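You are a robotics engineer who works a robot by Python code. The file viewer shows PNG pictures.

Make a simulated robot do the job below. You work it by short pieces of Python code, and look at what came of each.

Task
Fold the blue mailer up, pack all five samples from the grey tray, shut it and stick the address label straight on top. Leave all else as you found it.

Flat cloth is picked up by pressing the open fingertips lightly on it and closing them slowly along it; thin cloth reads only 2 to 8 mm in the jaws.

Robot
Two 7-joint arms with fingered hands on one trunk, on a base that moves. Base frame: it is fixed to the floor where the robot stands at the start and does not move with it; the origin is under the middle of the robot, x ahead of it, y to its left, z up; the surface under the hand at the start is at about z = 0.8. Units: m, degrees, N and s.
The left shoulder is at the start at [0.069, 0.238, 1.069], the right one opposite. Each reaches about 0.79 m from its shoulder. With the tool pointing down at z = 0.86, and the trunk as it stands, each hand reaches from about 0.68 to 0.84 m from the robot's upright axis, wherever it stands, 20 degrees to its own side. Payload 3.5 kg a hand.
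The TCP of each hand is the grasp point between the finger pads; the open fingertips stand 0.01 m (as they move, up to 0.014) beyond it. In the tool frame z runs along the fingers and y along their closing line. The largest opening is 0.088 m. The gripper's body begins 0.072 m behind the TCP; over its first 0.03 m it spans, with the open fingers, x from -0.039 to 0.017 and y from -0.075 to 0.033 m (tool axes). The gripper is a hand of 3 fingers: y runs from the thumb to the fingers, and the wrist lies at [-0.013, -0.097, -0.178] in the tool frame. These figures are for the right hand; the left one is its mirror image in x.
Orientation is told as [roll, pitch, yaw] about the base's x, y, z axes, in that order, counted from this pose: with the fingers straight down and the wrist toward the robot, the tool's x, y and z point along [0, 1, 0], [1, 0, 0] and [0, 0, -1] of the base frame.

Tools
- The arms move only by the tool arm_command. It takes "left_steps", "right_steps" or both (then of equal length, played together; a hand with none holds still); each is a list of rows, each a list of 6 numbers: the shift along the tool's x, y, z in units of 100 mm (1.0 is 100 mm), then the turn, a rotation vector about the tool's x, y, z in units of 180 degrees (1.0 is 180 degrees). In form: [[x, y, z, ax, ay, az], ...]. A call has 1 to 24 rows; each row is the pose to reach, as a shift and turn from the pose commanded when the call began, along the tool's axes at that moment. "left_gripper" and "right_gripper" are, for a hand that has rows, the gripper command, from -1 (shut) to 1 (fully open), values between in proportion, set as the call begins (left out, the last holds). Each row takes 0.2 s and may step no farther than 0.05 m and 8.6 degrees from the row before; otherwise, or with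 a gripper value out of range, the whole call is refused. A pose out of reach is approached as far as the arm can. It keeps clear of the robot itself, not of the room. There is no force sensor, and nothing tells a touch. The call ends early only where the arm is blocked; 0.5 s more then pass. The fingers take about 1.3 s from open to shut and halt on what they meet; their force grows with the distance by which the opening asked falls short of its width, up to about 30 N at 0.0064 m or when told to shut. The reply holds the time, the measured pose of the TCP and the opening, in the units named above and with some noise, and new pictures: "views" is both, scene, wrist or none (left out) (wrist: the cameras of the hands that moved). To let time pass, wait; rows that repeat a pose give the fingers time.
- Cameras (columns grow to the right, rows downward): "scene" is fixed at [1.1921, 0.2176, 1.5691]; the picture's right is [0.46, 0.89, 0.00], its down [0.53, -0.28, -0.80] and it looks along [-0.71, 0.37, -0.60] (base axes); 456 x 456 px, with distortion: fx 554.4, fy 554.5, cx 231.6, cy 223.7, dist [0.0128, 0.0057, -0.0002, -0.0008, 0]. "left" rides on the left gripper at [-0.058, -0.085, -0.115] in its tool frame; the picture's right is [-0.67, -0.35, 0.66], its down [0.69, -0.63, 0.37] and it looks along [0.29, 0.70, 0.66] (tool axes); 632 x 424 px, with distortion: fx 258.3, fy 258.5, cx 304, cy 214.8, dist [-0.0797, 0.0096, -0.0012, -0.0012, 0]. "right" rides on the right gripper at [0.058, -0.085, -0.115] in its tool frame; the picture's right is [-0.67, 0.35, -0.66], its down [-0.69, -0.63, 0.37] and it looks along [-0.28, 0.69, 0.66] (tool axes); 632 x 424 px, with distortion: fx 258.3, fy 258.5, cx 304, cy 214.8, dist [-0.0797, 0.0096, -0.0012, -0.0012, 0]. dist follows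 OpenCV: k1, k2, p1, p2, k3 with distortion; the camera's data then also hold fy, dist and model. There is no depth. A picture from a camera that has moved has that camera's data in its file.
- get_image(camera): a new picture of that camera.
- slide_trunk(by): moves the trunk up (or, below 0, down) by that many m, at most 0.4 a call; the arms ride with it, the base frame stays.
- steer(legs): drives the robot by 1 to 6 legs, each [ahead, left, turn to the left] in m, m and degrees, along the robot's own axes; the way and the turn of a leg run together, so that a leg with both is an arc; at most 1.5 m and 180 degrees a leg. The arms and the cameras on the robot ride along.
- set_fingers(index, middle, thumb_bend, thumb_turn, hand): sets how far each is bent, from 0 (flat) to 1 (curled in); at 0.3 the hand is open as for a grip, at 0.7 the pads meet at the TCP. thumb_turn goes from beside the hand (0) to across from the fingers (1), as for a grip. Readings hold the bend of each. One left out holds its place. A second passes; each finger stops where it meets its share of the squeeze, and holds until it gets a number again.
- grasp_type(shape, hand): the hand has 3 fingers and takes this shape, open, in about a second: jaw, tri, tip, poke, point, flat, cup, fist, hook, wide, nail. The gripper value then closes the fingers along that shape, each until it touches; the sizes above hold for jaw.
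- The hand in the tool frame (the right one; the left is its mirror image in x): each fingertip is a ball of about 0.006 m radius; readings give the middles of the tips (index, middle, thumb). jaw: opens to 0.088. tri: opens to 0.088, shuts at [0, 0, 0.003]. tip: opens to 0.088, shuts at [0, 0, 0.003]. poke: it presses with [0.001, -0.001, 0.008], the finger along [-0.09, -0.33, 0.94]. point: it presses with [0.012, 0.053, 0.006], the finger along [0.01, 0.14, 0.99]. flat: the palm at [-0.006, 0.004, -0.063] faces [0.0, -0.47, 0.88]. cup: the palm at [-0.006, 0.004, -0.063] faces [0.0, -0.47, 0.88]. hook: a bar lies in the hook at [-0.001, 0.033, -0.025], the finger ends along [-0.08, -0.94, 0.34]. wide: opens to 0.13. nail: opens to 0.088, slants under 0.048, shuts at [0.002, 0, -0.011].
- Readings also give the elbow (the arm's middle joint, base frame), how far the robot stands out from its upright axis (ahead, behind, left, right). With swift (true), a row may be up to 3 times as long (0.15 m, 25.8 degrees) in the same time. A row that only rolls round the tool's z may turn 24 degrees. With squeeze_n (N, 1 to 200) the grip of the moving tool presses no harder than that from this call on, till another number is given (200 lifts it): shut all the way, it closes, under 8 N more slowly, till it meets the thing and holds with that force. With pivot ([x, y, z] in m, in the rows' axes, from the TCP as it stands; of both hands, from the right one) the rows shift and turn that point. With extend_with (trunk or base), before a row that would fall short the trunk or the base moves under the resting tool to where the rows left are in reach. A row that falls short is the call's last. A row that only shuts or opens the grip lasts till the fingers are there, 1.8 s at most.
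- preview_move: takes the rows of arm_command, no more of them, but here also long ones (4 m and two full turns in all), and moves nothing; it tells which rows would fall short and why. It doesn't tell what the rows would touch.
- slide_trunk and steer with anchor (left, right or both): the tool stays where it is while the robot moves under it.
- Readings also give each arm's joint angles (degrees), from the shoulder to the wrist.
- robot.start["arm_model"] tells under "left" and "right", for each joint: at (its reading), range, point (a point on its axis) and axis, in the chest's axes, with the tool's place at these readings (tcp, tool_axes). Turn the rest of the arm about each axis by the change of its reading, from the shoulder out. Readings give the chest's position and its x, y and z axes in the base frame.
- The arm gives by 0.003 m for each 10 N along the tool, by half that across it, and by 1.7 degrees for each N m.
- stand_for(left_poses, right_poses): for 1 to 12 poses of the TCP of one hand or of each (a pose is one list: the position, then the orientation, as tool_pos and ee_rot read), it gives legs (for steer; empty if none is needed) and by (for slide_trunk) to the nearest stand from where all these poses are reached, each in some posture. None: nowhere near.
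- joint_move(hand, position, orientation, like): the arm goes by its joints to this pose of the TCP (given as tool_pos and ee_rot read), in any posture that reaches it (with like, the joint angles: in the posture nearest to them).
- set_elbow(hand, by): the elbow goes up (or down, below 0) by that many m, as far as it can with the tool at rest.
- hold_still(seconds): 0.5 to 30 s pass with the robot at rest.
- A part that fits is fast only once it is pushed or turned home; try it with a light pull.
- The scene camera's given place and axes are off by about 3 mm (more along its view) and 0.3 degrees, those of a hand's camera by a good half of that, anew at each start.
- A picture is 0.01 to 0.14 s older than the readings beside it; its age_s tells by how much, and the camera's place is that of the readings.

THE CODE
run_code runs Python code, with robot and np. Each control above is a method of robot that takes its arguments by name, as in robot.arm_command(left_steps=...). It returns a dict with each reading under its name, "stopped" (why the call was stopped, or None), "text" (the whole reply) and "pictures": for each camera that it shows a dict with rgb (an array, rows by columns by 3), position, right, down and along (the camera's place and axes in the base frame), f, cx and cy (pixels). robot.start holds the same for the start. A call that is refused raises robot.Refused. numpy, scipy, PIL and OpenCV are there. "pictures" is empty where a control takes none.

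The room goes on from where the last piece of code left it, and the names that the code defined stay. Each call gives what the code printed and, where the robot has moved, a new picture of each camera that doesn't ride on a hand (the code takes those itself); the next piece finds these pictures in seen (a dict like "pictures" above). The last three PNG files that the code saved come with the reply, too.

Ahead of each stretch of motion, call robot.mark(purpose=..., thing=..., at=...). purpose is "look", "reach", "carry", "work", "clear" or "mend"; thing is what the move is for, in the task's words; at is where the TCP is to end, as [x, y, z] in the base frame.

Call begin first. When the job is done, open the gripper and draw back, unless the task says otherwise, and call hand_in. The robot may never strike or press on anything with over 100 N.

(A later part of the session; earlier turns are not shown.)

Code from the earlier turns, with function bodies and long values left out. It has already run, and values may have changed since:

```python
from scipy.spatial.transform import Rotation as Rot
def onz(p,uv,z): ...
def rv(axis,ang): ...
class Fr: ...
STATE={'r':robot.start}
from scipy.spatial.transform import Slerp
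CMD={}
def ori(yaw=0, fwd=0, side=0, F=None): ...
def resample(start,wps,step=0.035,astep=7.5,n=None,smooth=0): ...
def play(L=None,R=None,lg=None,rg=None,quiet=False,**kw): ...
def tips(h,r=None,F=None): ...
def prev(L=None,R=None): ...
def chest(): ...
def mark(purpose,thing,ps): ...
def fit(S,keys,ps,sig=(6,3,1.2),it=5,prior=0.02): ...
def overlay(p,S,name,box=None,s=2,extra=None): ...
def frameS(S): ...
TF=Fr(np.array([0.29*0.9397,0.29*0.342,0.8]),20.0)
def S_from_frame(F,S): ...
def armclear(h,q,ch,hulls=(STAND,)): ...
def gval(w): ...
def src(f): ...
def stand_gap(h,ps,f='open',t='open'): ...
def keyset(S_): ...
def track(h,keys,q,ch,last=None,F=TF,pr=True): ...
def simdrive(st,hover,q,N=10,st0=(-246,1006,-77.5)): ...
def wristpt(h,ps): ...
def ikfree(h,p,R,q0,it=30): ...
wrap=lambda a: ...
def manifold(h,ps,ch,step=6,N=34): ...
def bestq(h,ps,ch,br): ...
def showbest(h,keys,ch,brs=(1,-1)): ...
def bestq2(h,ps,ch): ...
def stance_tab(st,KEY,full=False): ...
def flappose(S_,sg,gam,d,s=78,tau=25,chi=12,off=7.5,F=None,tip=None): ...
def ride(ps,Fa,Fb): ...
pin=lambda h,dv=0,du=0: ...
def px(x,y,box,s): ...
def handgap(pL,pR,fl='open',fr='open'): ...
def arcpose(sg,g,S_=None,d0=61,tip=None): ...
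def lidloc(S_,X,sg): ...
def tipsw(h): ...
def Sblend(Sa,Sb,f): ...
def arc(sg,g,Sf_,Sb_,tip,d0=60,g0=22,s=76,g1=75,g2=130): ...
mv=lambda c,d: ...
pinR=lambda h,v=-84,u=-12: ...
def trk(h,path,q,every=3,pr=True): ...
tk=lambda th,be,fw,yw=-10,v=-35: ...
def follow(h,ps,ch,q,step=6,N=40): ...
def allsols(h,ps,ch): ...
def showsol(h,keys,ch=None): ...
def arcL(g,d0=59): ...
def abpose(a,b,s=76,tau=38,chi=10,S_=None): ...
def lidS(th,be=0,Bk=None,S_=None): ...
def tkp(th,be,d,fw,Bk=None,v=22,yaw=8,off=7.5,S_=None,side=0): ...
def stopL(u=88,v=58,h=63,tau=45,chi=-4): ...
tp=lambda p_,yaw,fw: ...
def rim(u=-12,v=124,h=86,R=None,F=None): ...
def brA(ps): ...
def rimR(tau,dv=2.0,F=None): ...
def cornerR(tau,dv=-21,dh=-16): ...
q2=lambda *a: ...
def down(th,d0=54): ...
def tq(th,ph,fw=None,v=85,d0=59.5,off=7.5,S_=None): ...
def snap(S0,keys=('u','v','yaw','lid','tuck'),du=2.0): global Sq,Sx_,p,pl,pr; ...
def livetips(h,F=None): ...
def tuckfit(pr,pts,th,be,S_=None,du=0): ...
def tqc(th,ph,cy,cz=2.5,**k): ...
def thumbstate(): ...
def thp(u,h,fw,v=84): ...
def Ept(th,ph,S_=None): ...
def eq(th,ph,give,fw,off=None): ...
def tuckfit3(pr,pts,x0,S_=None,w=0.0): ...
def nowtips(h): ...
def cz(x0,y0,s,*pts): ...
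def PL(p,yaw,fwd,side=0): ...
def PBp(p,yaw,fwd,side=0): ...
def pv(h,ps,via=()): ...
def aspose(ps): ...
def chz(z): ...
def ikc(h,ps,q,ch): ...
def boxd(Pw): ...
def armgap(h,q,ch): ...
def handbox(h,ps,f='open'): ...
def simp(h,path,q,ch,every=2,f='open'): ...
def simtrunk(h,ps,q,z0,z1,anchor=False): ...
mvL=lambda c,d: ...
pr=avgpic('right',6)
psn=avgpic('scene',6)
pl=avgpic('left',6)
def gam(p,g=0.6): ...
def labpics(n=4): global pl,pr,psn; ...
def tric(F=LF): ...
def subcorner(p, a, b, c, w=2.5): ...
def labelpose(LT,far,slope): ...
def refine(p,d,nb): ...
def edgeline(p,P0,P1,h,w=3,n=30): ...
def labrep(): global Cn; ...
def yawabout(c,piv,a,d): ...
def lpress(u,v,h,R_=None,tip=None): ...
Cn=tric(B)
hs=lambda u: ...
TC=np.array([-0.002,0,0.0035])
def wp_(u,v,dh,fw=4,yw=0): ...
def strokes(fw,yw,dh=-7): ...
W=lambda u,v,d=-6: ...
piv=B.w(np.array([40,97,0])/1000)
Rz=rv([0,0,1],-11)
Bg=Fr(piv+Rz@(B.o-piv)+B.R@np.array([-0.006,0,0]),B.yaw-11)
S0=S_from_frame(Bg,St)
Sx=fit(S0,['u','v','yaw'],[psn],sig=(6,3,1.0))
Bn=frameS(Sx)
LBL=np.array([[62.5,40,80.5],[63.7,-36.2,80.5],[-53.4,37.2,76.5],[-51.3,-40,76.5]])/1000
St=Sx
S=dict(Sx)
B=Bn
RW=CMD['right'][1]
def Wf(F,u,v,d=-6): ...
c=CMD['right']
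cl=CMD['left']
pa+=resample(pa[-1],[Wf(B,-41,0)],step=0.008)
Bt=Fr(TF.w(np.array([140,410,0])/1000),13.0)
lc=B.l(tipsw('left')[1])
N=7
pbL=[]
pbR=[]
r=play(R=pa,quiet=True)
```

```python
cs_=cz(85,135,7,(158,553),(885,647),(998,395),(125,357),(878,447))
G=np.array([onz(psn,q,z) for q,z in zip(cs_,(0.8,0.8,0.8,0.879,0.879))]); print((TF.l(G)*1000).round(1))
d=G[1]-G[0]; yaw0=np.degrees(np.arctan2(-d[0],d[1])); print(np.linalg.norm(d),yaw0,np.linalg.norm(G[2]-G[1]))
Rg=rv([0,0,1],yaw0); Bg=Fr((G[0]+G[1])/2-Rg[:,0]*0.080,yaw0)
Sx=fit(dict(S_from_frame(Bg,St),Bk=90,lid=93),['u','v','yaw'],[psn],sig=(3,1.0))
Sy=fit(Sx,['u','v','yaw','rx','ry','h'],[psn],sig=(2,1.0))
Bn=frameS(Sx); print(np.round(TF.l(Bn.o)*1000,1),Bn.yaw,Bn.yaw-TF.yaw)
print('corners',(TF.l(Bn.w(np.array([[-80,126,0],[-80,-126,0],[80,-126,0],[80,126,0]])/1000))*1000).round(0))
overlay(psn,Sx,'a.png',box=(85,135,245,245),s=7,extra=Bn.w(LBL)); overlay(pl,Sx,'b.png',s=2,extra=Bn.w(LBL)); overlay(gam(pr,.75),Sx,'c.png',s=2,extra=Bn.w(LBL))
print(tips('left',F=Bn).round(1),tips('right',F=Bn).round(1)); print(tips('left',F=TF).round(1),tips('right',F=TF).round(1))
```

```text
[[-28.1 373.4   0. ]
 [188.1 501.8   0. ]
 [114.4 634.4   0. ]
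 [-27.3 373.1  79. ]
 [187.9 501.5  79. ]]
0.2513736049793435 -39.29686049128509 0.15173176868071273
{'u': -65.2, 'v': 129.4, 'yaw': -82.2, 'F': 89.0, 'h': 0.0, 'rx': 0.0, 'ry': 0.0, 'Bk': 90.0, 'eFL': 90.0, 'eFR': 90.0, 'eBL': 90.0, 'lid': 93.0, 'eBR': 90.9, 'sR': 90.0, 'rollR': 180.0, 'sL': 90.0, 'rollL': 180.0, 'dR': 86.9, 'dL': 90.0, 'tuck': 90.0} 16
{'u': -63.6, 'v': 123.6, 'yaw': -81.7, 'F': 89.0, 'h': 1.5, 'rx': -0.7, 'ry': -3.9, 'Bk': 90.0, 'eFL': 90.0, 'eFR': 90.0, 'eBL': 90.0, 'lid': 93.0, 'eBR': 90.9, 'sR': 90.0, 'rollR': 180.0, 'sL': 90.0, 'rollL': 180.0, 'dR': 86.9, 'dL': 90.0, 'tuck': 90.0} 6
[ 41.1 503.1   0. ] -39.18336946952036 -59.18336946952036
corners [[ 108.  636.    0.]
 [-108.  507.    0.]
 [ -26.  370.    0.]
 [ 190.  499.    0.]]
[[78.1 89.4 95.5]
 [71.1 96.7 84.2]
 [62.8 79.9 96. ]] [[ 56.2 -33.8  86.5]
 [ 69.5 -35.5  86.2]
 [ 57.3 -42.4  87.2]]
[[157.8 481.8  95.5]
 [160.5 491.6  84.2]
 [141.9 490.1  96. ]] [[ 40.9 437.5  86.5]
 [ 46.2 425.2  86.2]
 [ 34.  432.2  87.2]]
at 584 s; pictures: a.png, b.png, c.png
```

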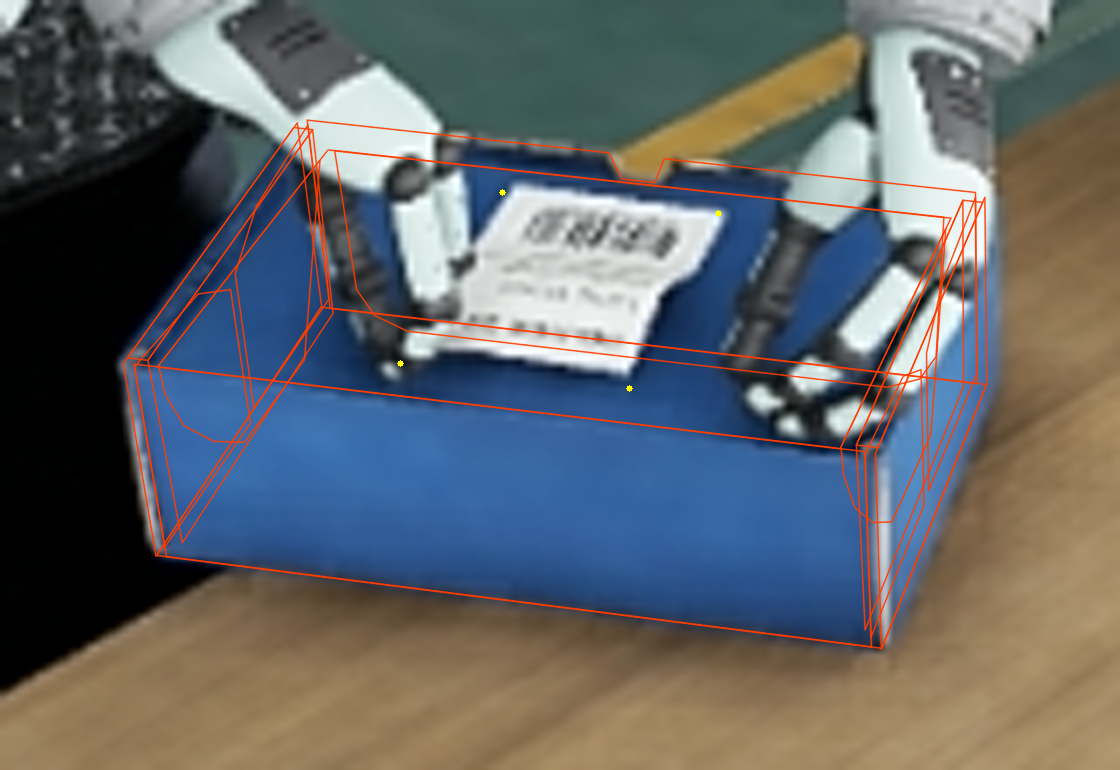

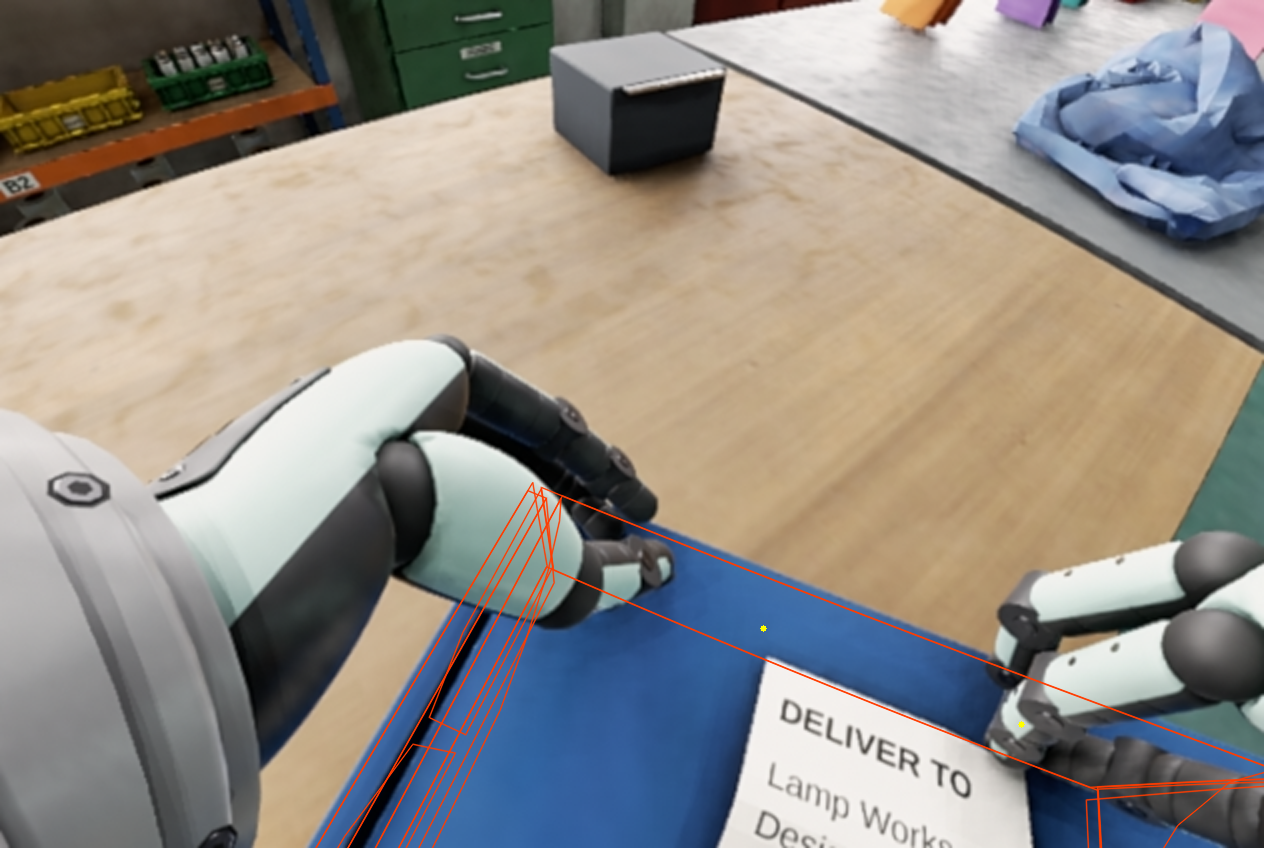

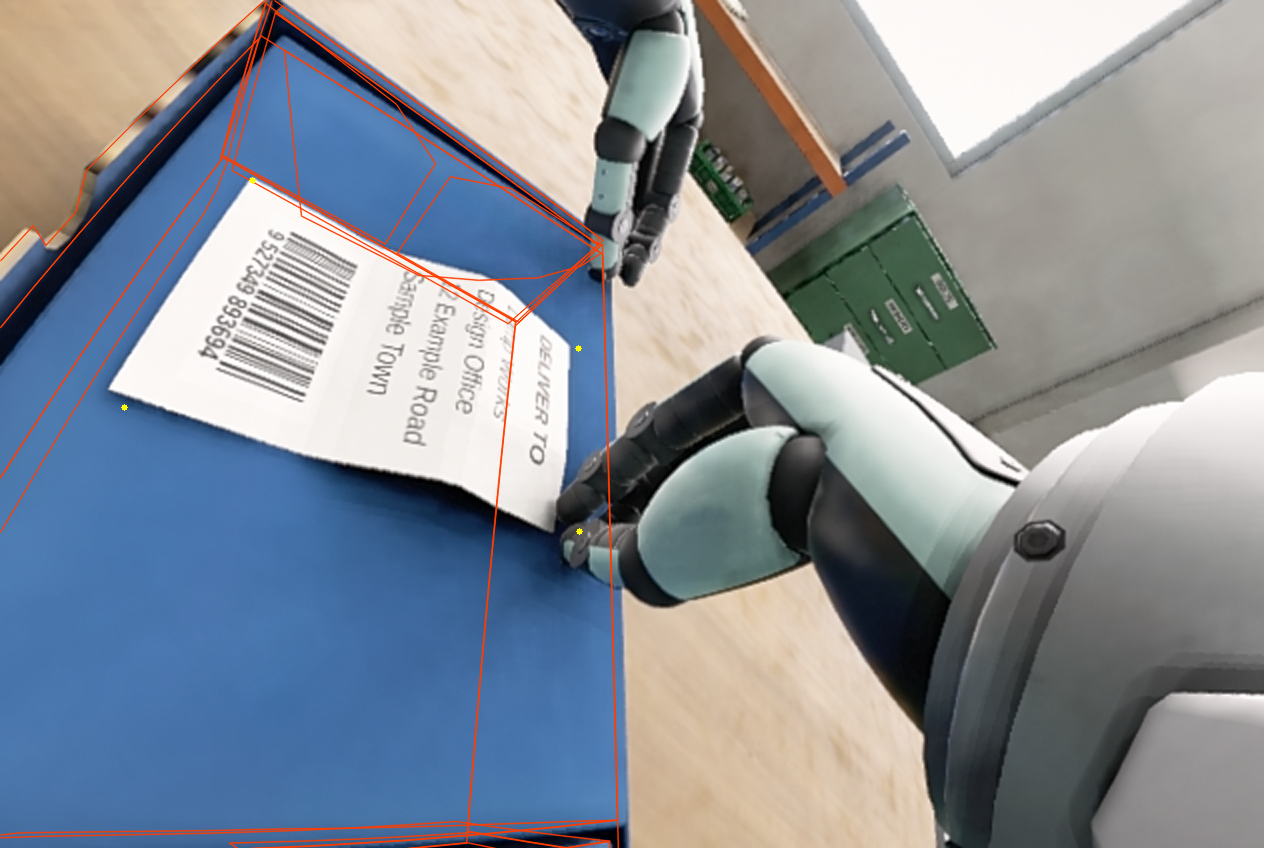

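```python
St=dict(Sx); S=dict(Sx); B=Bn
c=CMD['right']; path=[mv(c,(0,0,d)) for d in (5,11,18,26,32)]
prev(R=path)
mark('mend','blue mailer',path[-1])
r=play(R=path,rg=gval(16),quiet=True); print(r['stopped'],tips('right').round(1),tips('left').round(1),r['right_joint angles'])
labpics(2); labpics(5)
overlay(gam(pr,0.75),None,'a.png',s=2,extra=B.w(LBL)); overlay(pl,None,'b.png',s=2,extra=B.w(LBL)); overlay(psn,S,'c.png',box=(85,125,245,245),s=7,extra=B.w(LBL))
```

```text
every row is in reach
right fingertips at the last pose, as now bent (base frame): [[0.165, 0.529, 0.908], [0.173, 0.516, 0.908], [0.159, 0.517, 0.91]]
None [[ 58.  -22.3 110.8]
 [ 70.8 -28.3 110.4]
 [ 49.9 -49.4 109.3]] [[79.4 89.3 95. ]
 [71.3 95.7 84.9]
 [64.2 79.9 95.5]] [67.5, 15.0, -61.1, 123.2, 86.3, -153.6, 145.6]
[[4.7, 13.3, 4.3], [-9.6, 13.2, 4.3], [0.4, -15.3, 3.3]]
[[4.7, 13.3, 4.3], [-9.6, 13.2, 4.3], [0.4, -15.3, 3.3]]
at 585 s; pictures: scene, a.png, b.png, c.png
```

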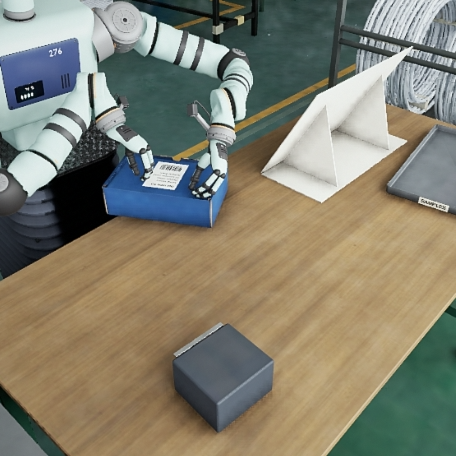

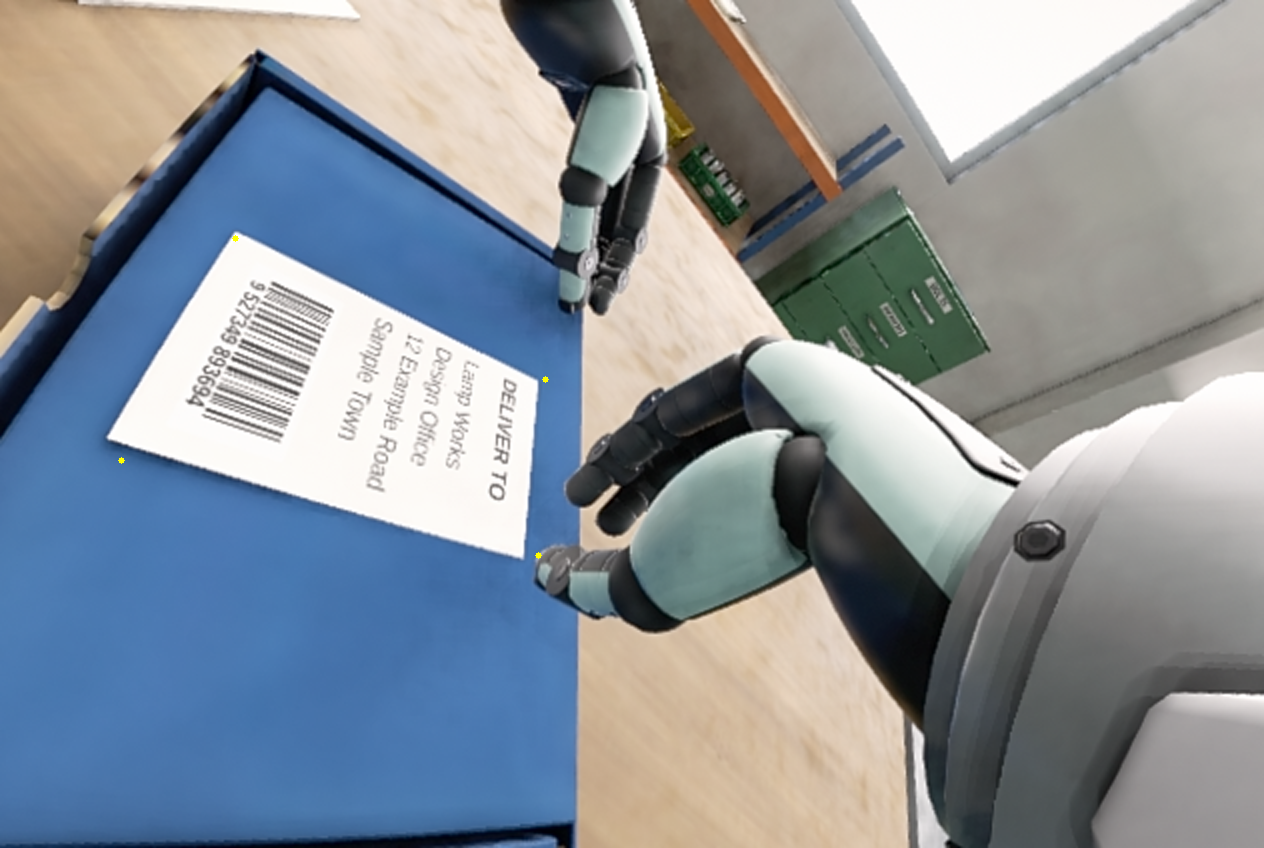

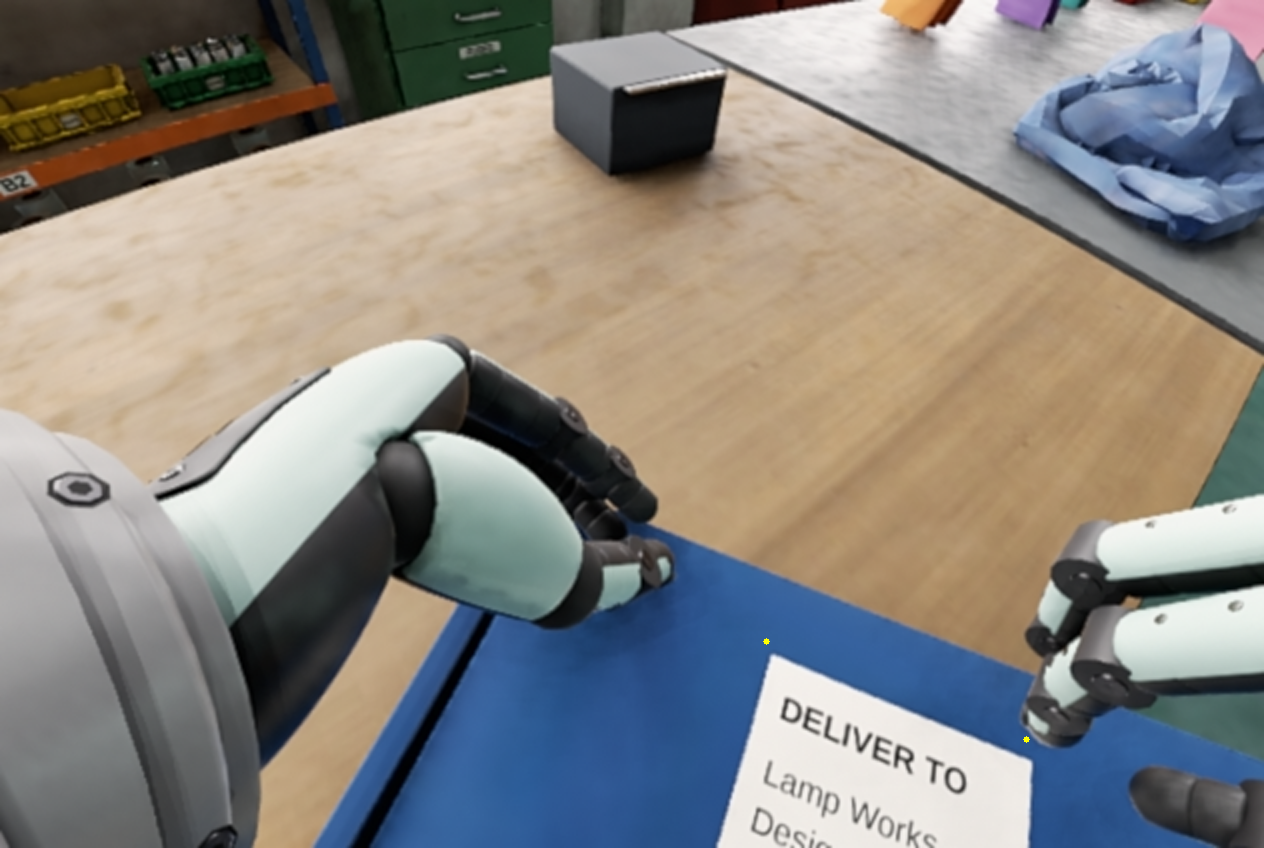

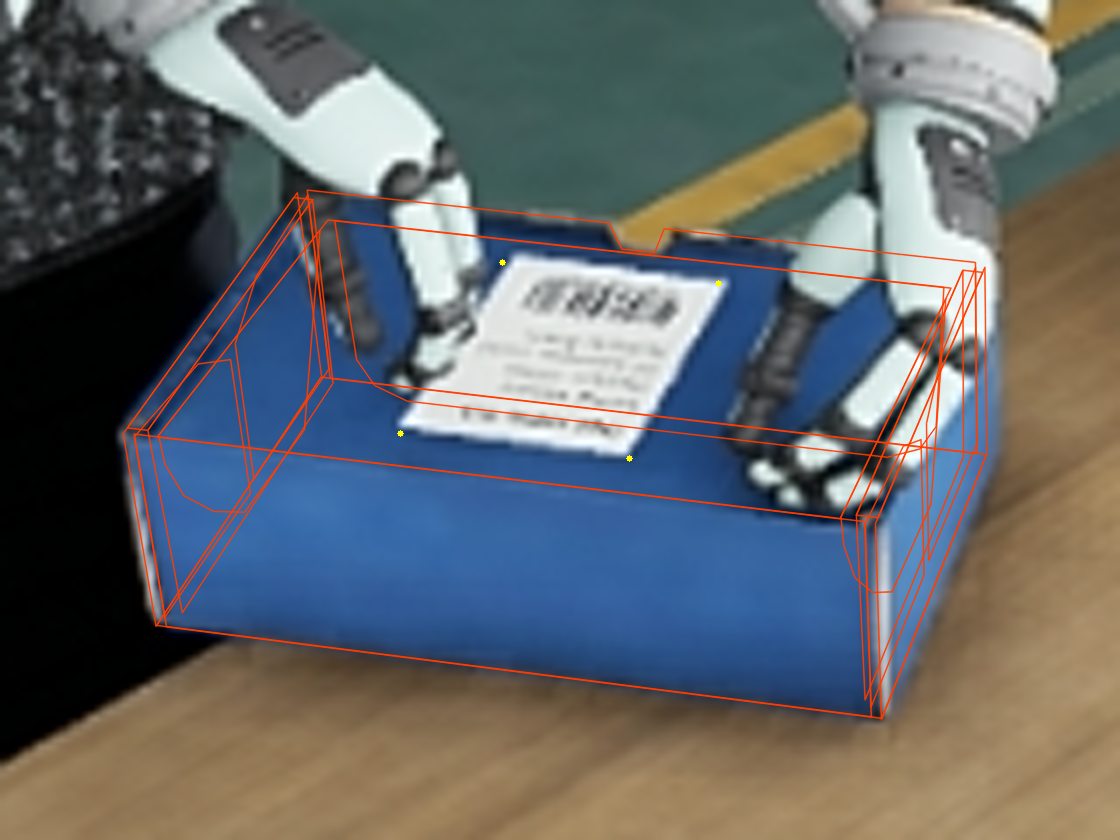

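```python
s0=dict(zip(['NL','NR','FR','FL'],cz(85,125,7,(727,281),(515,255),(400,429),(630,457))))
r0={k:np.array(v) for k,v in zip(['NL','NR','FR','FL'],q2((238,233),(107,438),(523,557),(538,380)))}
NB={'FL':(('FR',.7),('NL',.6)),'FR':(('FL',.7),('NR',.4)),'NL':(('NR',.7),('FL',.6)),'NR':(('NL',.7),('FR',.3))}
s_=refine(psn,s0,NB); r_=refine(pr,r0,NB); l_=dict(zip(['FL','FR'],q2((772,654),(1032,760))))
labrep(); a=B.R.T@(Cn['FR']-Cn['NR']); print('right edge',(a*1000).round(1),np.degrees(np.arctan2(a[1],a[0])).round(2))
for nm,p_,v0,v1 in (('scene',psn,-105,60),('right',pr,0,80)):
    E=edgeline(p_,(80.5,v0,79.5),(80.5,v1,79.5),79.5); k=np.polyfit(E[:,1],E[:,0],1); print(nm,'back edge yaw',np.degrees(-k[0]).round(2),'u',k[1].round(1),'sd',np.std(E[:,0]-np.polyval(k,E[:,1])).round(2))
# lid's front-left corner and the front rim as the right camera sees them
for z in (0.870,0.874,0.878): print(z,(B.l(onz(pr,np.array(q2((267,88),(0,435),(257,52))),z))*1000).round(1).tolist())
overlay(gam(pr,0.6),None,'a.png',box=(0,10,300,300),s=4)
```

```text
NL [-54.4  40.1  76.5] [array([ 0., -0.]), array([0., 0.])]
NR [-55.9 -36.5  77.7] [array([-0.,  0.]), array([-0. , -0.2])]
FR [ 58.9 -39.4  79.4] [array([0.8, 0.1]), array([1.5, 0.6]), array([0.7, 1.8])]
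FL [59.6 38.  79.7] [array([-0.3, -0.1]), array([-1.3, -0.2]), array([0. , 0.1])]
far edge [ 0.7 77.5  0.3] -0.52
left edge [114.   -2.    3.2] -1.03
right edge [114.8  -3.    1.7] -1.48
scene back edge yaw -0.76 u 82.1 sd 0.89
right back edge yaw -1.1 u 82.4 sd 0.84
0.87 [[-72.1, 123.2, 70.0], [-74.1, -39.8, 70.0], [-82.4, 140.9, 70.0]]
0.874 [[-71.1, 117.4, 74.0], [-73.1, -41.3, 74.0], [-81.2, 134.6, 74.0]]
0.878 [[-70.2, 111.6, 78.0], [-72.1, -42.8, 78.0], [-80.0, 128.4, 78.0]]
at 585 s; pictures: a.png
```

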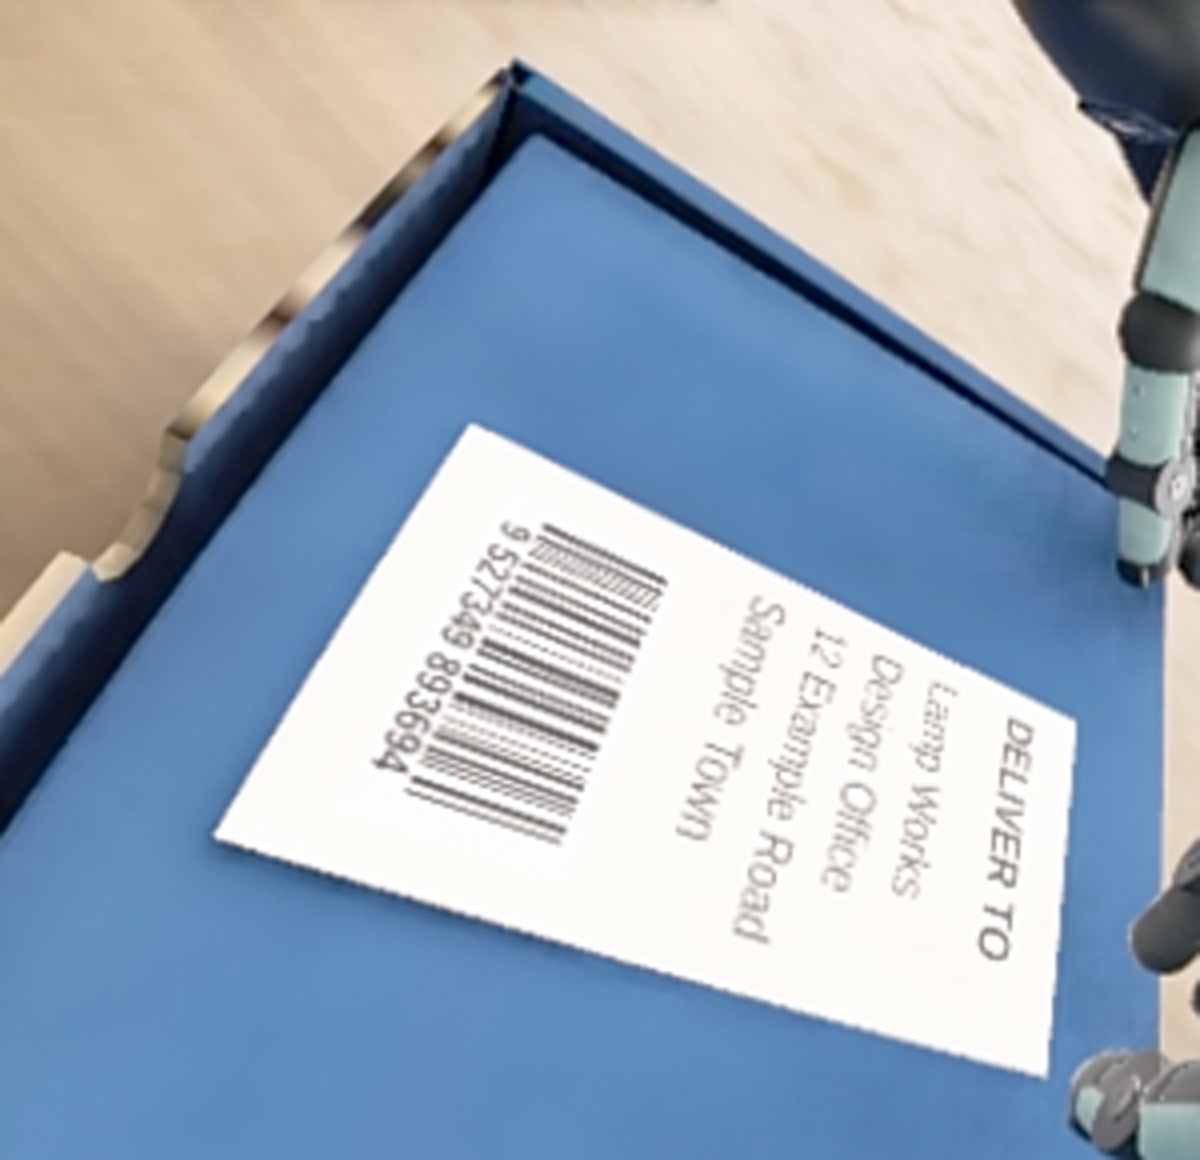

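```python
RPs=ori(185.4,6,0,B)
def Pp(u,v,h,R_=None): return (B.w(np.array([u,v,h])/1000),RPs if R_ is None else R_)
c=CMD['right']; cl=CMD['left']; ch=chest()
def interp(a,b,s): return Slerp([0,1],Rot.from_matrix([a,b]))(s).as_matrix()
above=Pp(0,-156,116); low=Pp(0,-154,64)
pa=resample(c,[Pp(35,-95,122,interp(c[1],RPs,0.5)),above],step=0.03,astep=8.2); pa+=resample(above,[low],step=0.02)
dW=TF.R@np.array([148,56,0])/1000; start=Pp(0,-139,64); end=(start[0]+dW,RPs)
pb=resample(low,[start,end],step=0.016)
q=simp('right',pa+pb,np.array(STATE['r']['right_joint angles']),ch,4,'open'); prev(R=pa); prev(R=pa+pb)
print(min((handgap(cl,p_,'shut','open') for p_ in pa),key=lambda x:x[2]),len(pa),len(pb))
mvT=lambda c,d:(c[0]+TF.R@np.array(d)/1000,c[1])
awayL=mvT(cl,(-40,125,120)); pl_=resample(cl,[mvT(cl,(0,0,16)),mvT(cl,(22,10,20)),mvT(cl,(22,40,60)),awayL],n=len(pb))
q=simp('left',pl_,np.array(STATE['r']['left_joint angles']),ch,3,'shut'); print(armclear('left',q,ch)[0],stand_gap('left',awayL,'shut','shut')); prev(L=pl_)
print(min((handgap(a_,b_,'shut','open') for a_,b_ in zip(pl_,pb)),key=lambda x:x[2]))
```

```text
0 [63, 15, -58, 125, 78, -145, 128]  (118, 117, [[271, -253, 158], [34, -151, 284], [45, -117, 243]]) ('thtip', 24)
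  4 [59, 25, -53, 134, 72, -113, 82]  (123, 116, [[310, -293, 152], [84, -179, 288], [75, -144, 247]]) ('thtip', 29)
  8 [56, 29, -48, 133, 87, -95, 42]  (125, 119, [[328, -317, 152], [120, -174, 289], [93, -149, 248]]) ('thtip', 33)
  12 [58, 29, -48, 127, 109, -94, 9]  (120, 122, [[326, -308, 157], [124, -148, 285], [87, -141, 244]]) ('thtip', 33)
  16 [55, 26, -52, 122, 116, -98, -8]  (83, 109, [[311, -309, 139], [113, -131, 248], [76, -135, 208]]) ('thtip', 17)
  20 [56, 21, -51, 110, 117, -99, -15]  (66, 106, [[295, -292, 139], [119, -84, 231], [82, -87, 191]]) ('th', -8)
  24 [62, 16, -49, 93, 120, -101, -23]  (66, 116, [[276, -258, 156], [130, -22, 231], [93, -25, 191]]) ('th', -8)
  28 [69, 9, -47, 73, 122, -104, -32]  (67, 137, [[248, -222, 181], [141, 40, 231], [104, 37, 191]]) ('th', -8)
every row is in reach
right fingertips at the last pose, as now bent (base frame): [[0.028, 0.469, 0.861], [0.036, 0.481, 0.861], [0.054, 0.457, 0.859]]
every row is in reach
right fingertips at the last pose, as now bent (base frame): [[0.157, 0.584, 0.861], [0.165, 0.596, 0.861], [0.183, 0.572, 0.859]]
('th', 'idxtip', 68) 18 11
  0 [48, 60, -39, 109, -117, 63, -143]  (79, 159, [[-350, 84, 217], [-69, 137, 243], [-30, 133, 204]]) ('midtip', 6)
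  3 [50, 64, -36, 105, -109, 66, -150]  (116, 191, [[-359, 89, 240], [-85, 169, 275], [-47, 165, 236]]) ('midtip', 38)
  6 [46, 72, -29, 111, -102, 67, -152]  (148, 224, [[-400, 79, 266], [-130, 170, 308], [-92, 166, 269]]) ('midtip', 71)
  9 [37, 82, -19, 115, -92, 67, -157]  (184, 253, [[-444, 58, 297], [-180, 165, 337], [-142, 161, 298]]) ('midtip', 99)
  10 [33, 86, -15, 116, -88, 67, -159]  (197, 262, [[-457, 48, 309], [-197, 164, 346], [-159, 160, 307]]) ('midtip', 109)
126.20970149735066 ('palm', 115)
every row is in reach
left fingertips at the last pose, as now bent (base frame): [[0.176, 0.709, 1.004], [0.173, 0.719, 0.993], [0.157, 0.711, 1.004]]
('idxtip', 'palm', 109)
at 585 s; pictures: scene
```

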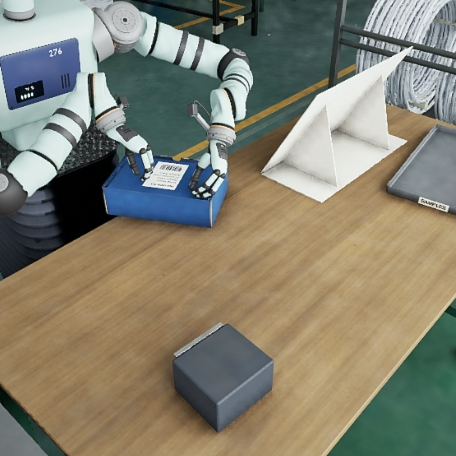

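```python
mark('mend','blue mailer',low)
r=play(R=pa,rg=1.0,quiet=True); print(r['stopped'],tips('right').round(1),tips('left').round(1),r['right_joint angles'])
labpics(1); labpics(3)
overlay(gam(pr,0.75),S,'a.png',s=2,extra=B.w(LBL)); overlay(psn,S,'c.png',box=(55,105,255,255),s=5,extra=B.w(LBL))
```

```text
None [[ -47.8 -164.1   63.6]
 [ -50.5 -149.8   64.6]
 [  49.4 -150.    56.6]] [[80.7 90.4 94.1]
 [72.3 96.2 84.3]
 [65.4 81.  94.6]] [54.6, 27.1, -55.1, 121.5, 112.9, -93.9, -11.1]
[[5.2, 47.7, 5.0], [-9.5, 49.1, 5.2], [0.0, -50.2, 2.8]]
[[5.2, 47.7, 5.0], [-9.5, 49.1, 5.2], [0.0, -50.2, 2.8]]
at 594 s; pictures: scene, a.png, c.png
```

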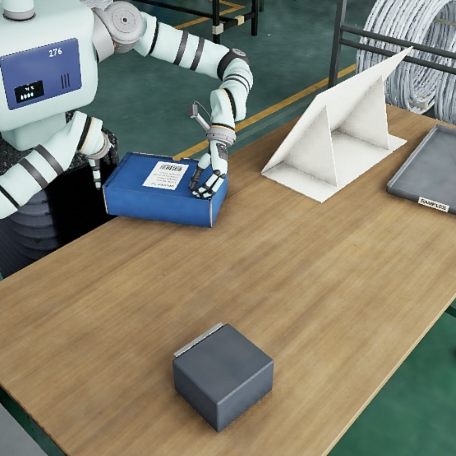

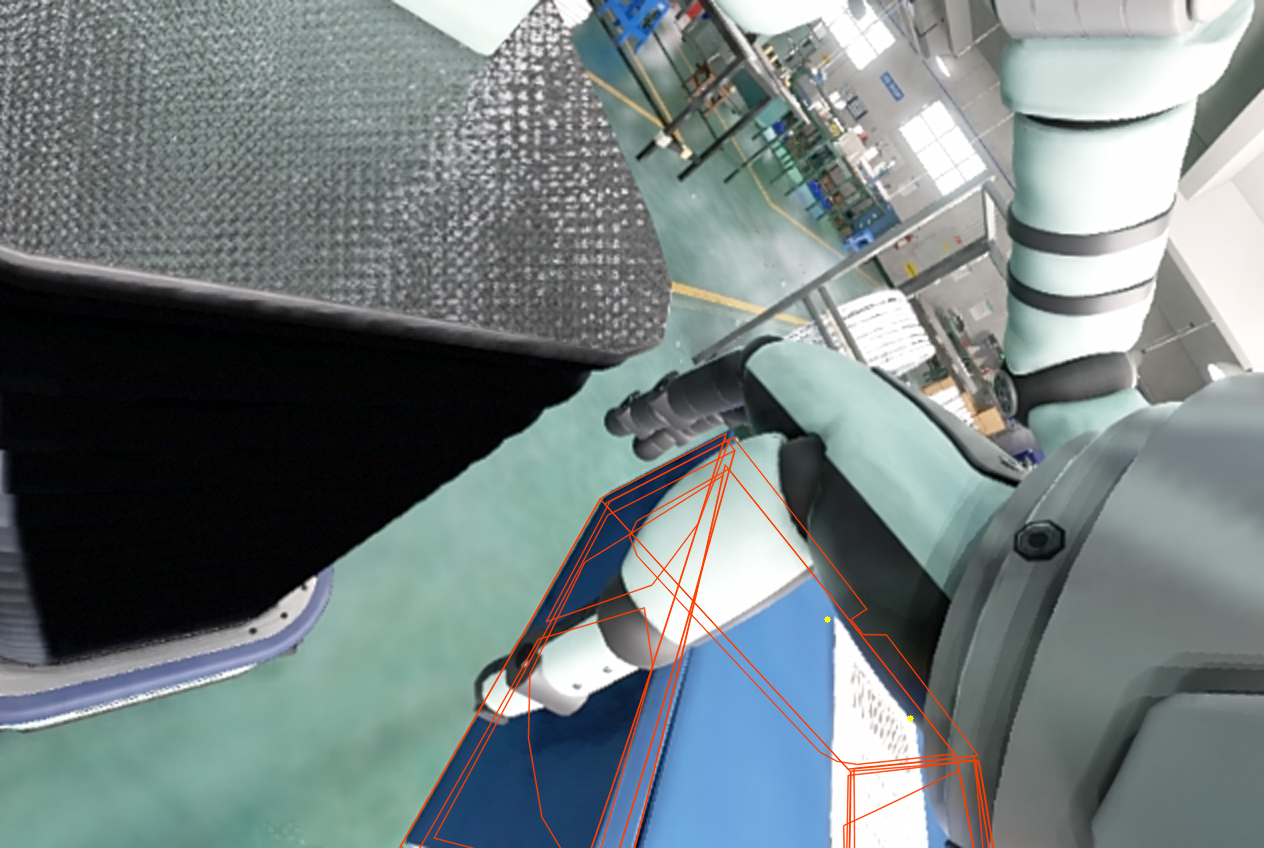

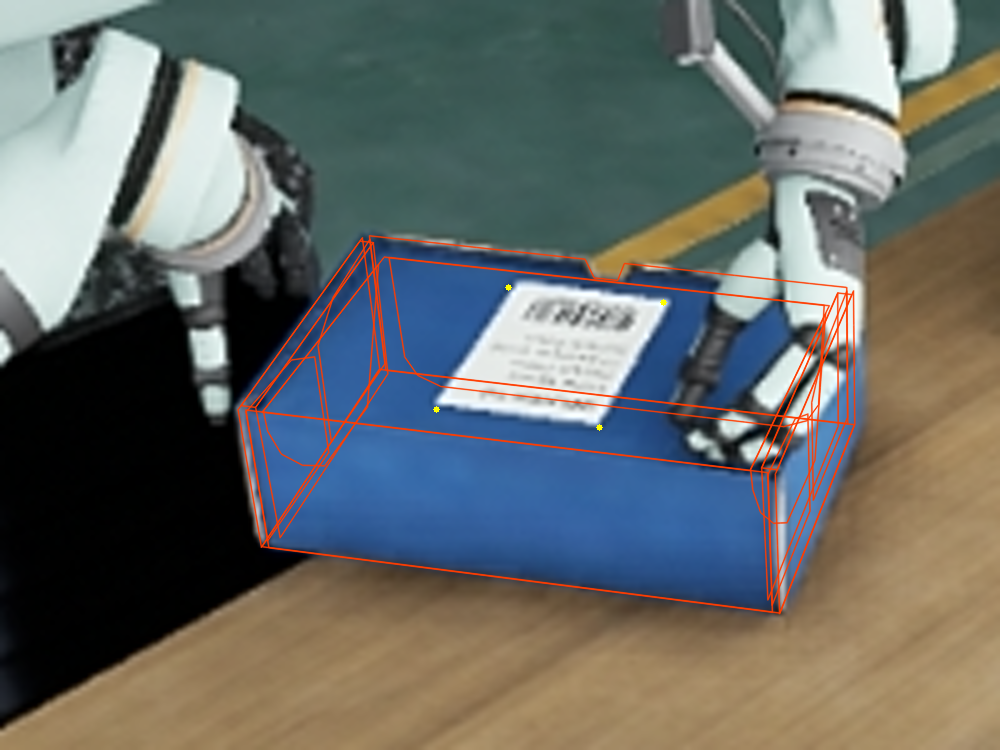

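```python
c=CMD['right']; cl=CMD['left']
start=Pp(0,-138,64); pbR=resample(c,[start],n=3); pbL=[mvT(cl,(0,0,d)) for d in (6,12,16)]
for s,hh_ in zip(np.linspace(0,0.5,6)[1:],(16,18,24,34,46)):
    pbR.append((start[0]+dW*s,RPs)); pbL.append(mvT(cl,(min(148*s,30),56*s+max(0,hh_-18)*0.8,hh_)))
prev(L=pbL,R=pbR)
mark('mend','blue mailer',(start[0]+dW,RPs))
r=play(L=pbL,R=pbR,quiet=True); print(r['stopped'])
labpics(1); labpics(3)
Sx=fit(S_from_frame(Fr(B.o+dW*0.47,B.yaw),St),['u','v','yaw'],[psn],sig=(5,2,1.0)); Bn=frameS(Sx); print(np.round(TF.l(Bn.o)*1000,1),Bn.yaw-TF.yaw,tips('right',F=Bn).round(1),tips('left',F=Bn).round(1))
overlay(psn,Sx,'c.png',box=(75,115,275,275),s=5,extra=Bn.w(LBL))
```

```text
every row is in reach
left fingertips at the last pose, as now bent (base frame): [[0.267, 0.663, 0.929], [0.264, 0.673, 0.92], [0.248, 0.666, 0.93]]
right fingertips at the last pose, as now bent (base frame): [[0.069, 0.553, 0.864], [0.076, 0.566, 0.865], [0.153, 0.503, 0.856]]
None
[[5.2, 47.8, 5.0], [-8.9, 50.1, 4.3], [0.1, -50.2, 2.8]]
[[5.2, 47.8, 5.0], [-8.9, 50.1, 4.3], [0.1, -50.2, 2.8]]
{'u': 15.2, 'v': 129.8, 'yaw': -81.6, 'F': 89.0, 'h': 0.0, 'rx': 0.0, 'ry': 0.0, 'Bk': 90.0, 'eFL': 90.0, 'eFR': 90.0, 'eBL': 90.0, 'lid': 93.0, 'eBR': 90.9, 'sR': 90.0, 'rollR': 180.0, 'sL': 90.0, 'rollL': 180.0, 'dR': 86.9, 'dL': 90.0, 'tuck': 90.0} 21
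[114.9 534.9   0. ] -58.61575192336285 [[ -44.9 -149.5   63.3]
 [ -47.4 -135.4   63.8]
 [  52.4 -136.4   56.5]] [[ 39.3  59.9 130. ]
 [ 31.9  65.6 119.5]
 [ 23.1  49.1 131. ]]
at 603 s; pictures: scene, c.png
```

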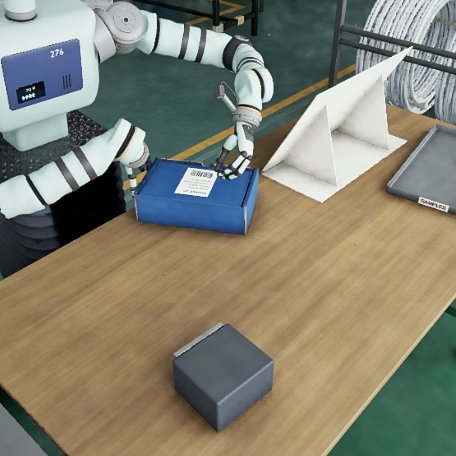

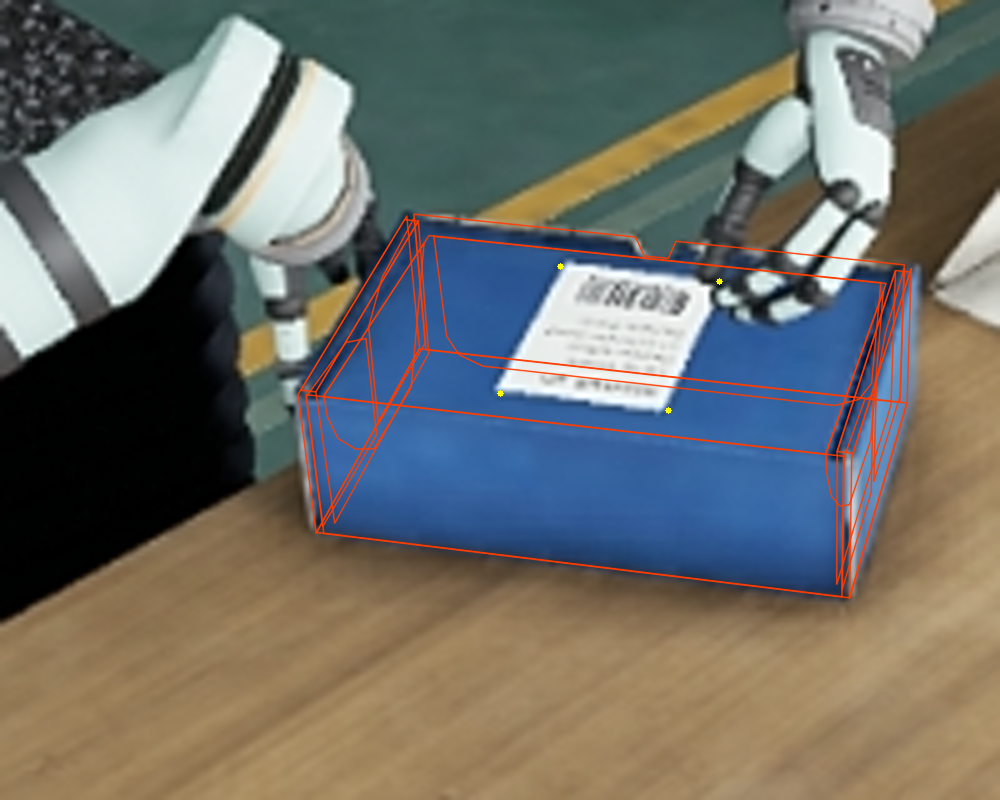

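```python
c=CMD['right']; cl=CMD['left']; B=Bn; St=dict(Sx); S=dict(Sx)
pbR=resample(c,[mvT(c,(74,20,0))],n=6); pbL=resample(cl,[awayL],n=6)
prev(L=pbL,R=pbR); print(min((handgap(a_,b_,'shut','open') for a_,b_ in zip(pbL,pbR)),key=lambda x:x[2]),[stand_gap('left',p_) for p_ in pbL[::2]])
r=play(L=pbL,R=pbR,lg=1.0,quiet=True); print(r['stopped'],r['right_joint angles'],r['left_joint angles'])
labpics(1); labpics(4)
Sx=fit(S_from_frame(Fr(B.o+TF.R@np.array([0.074,0.02,0]),B.yaw),St),['u','v','yaw'],[psn],sig=(5,2,1.0)); Bn=frameS(Sx); print(np.round(TF.l(Bn.o)*1000,1),Bn.yaw-TF.yaw,tips('right',F=Bn).round(1),tips('left',F=Bn).round(1))
print('corners',(TF.l(Bn.w(np.array([[-80,126,0],[-80,-126,0],[80,-126,0],[80,126,0]])/1000))*1000).round(0))
overlay(psn,Sx,'c.png',box=(110,125,310,285),s=5,extra=Bn.w(LBL)); overlay(pl,None,'b.png',s=2)
```

```text
every row is in reach
left fingertips at the last pose, as now bent (base frame): [[0.176, 0.709, 1.004], [0.174, 0.719, 0.994], [0.156, 0.711, 1.005]]
right fingertips at the last pose, as now bent (base frame): [[0.132, 0.597, 0.865], [0.138, 0.61, 0.865], [0.216, 0.547, 0.856]]
('thtip', 'palm', 112) [('wrist', 88), ('flange', 99), ('palm', 112)]
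None [69.6, 13.1, -49.8, 77.1, 124.1, -100.5, -32.9] [32.0, 86.3, -13.5, 117.4, -88.2, 67.0, -157.3]
[[5.1, 47.6, 4.0], [-9.0, 49.8, 4.2], [-0.0, -50.5, 2.7]]
[[5.1, 47.6, 4.0], [-9.0, 49.8, 4.2], [-0.0, -50.5, 2.7]]
{'u': 88.8, 'v': 121.0, 'yaw': -81.0, 'F': 89.0, 'h': 0.0, 'rx': 0.0, 'ry': 0.0, 'Bk': 90.0, 'eFL': 90.0, 'eFR': 90.0, 'eBL': 90.0, 'lid': 93.0, 'eBR': 90.9, 'sR': 90.0, 'rollR': 180.0, 'sL': 90.0, 'rollL': 180.0, 'dR': 86.9, 'dL': 90.0, 'tuck': 90.0} 25
[186.1 555.5   0. ] -58.04442187817075 [[ -44.4 -146.5   64. ]
 [ -46.7 -132.4   64.5]
 [  53.1 -134.5   57. ]] [[ -50.3   -5.1  195.9]
 [ -58.3    1.4  185. ]
 [-125.1  -68.2  216. ]]
corners [[251. 690.   0.]
 [ 37. 557.   0.]
 [122. 421.   0.]
 [335. 554.   0.]]
at 611 s; pictures: scene, c.png, b.png
```

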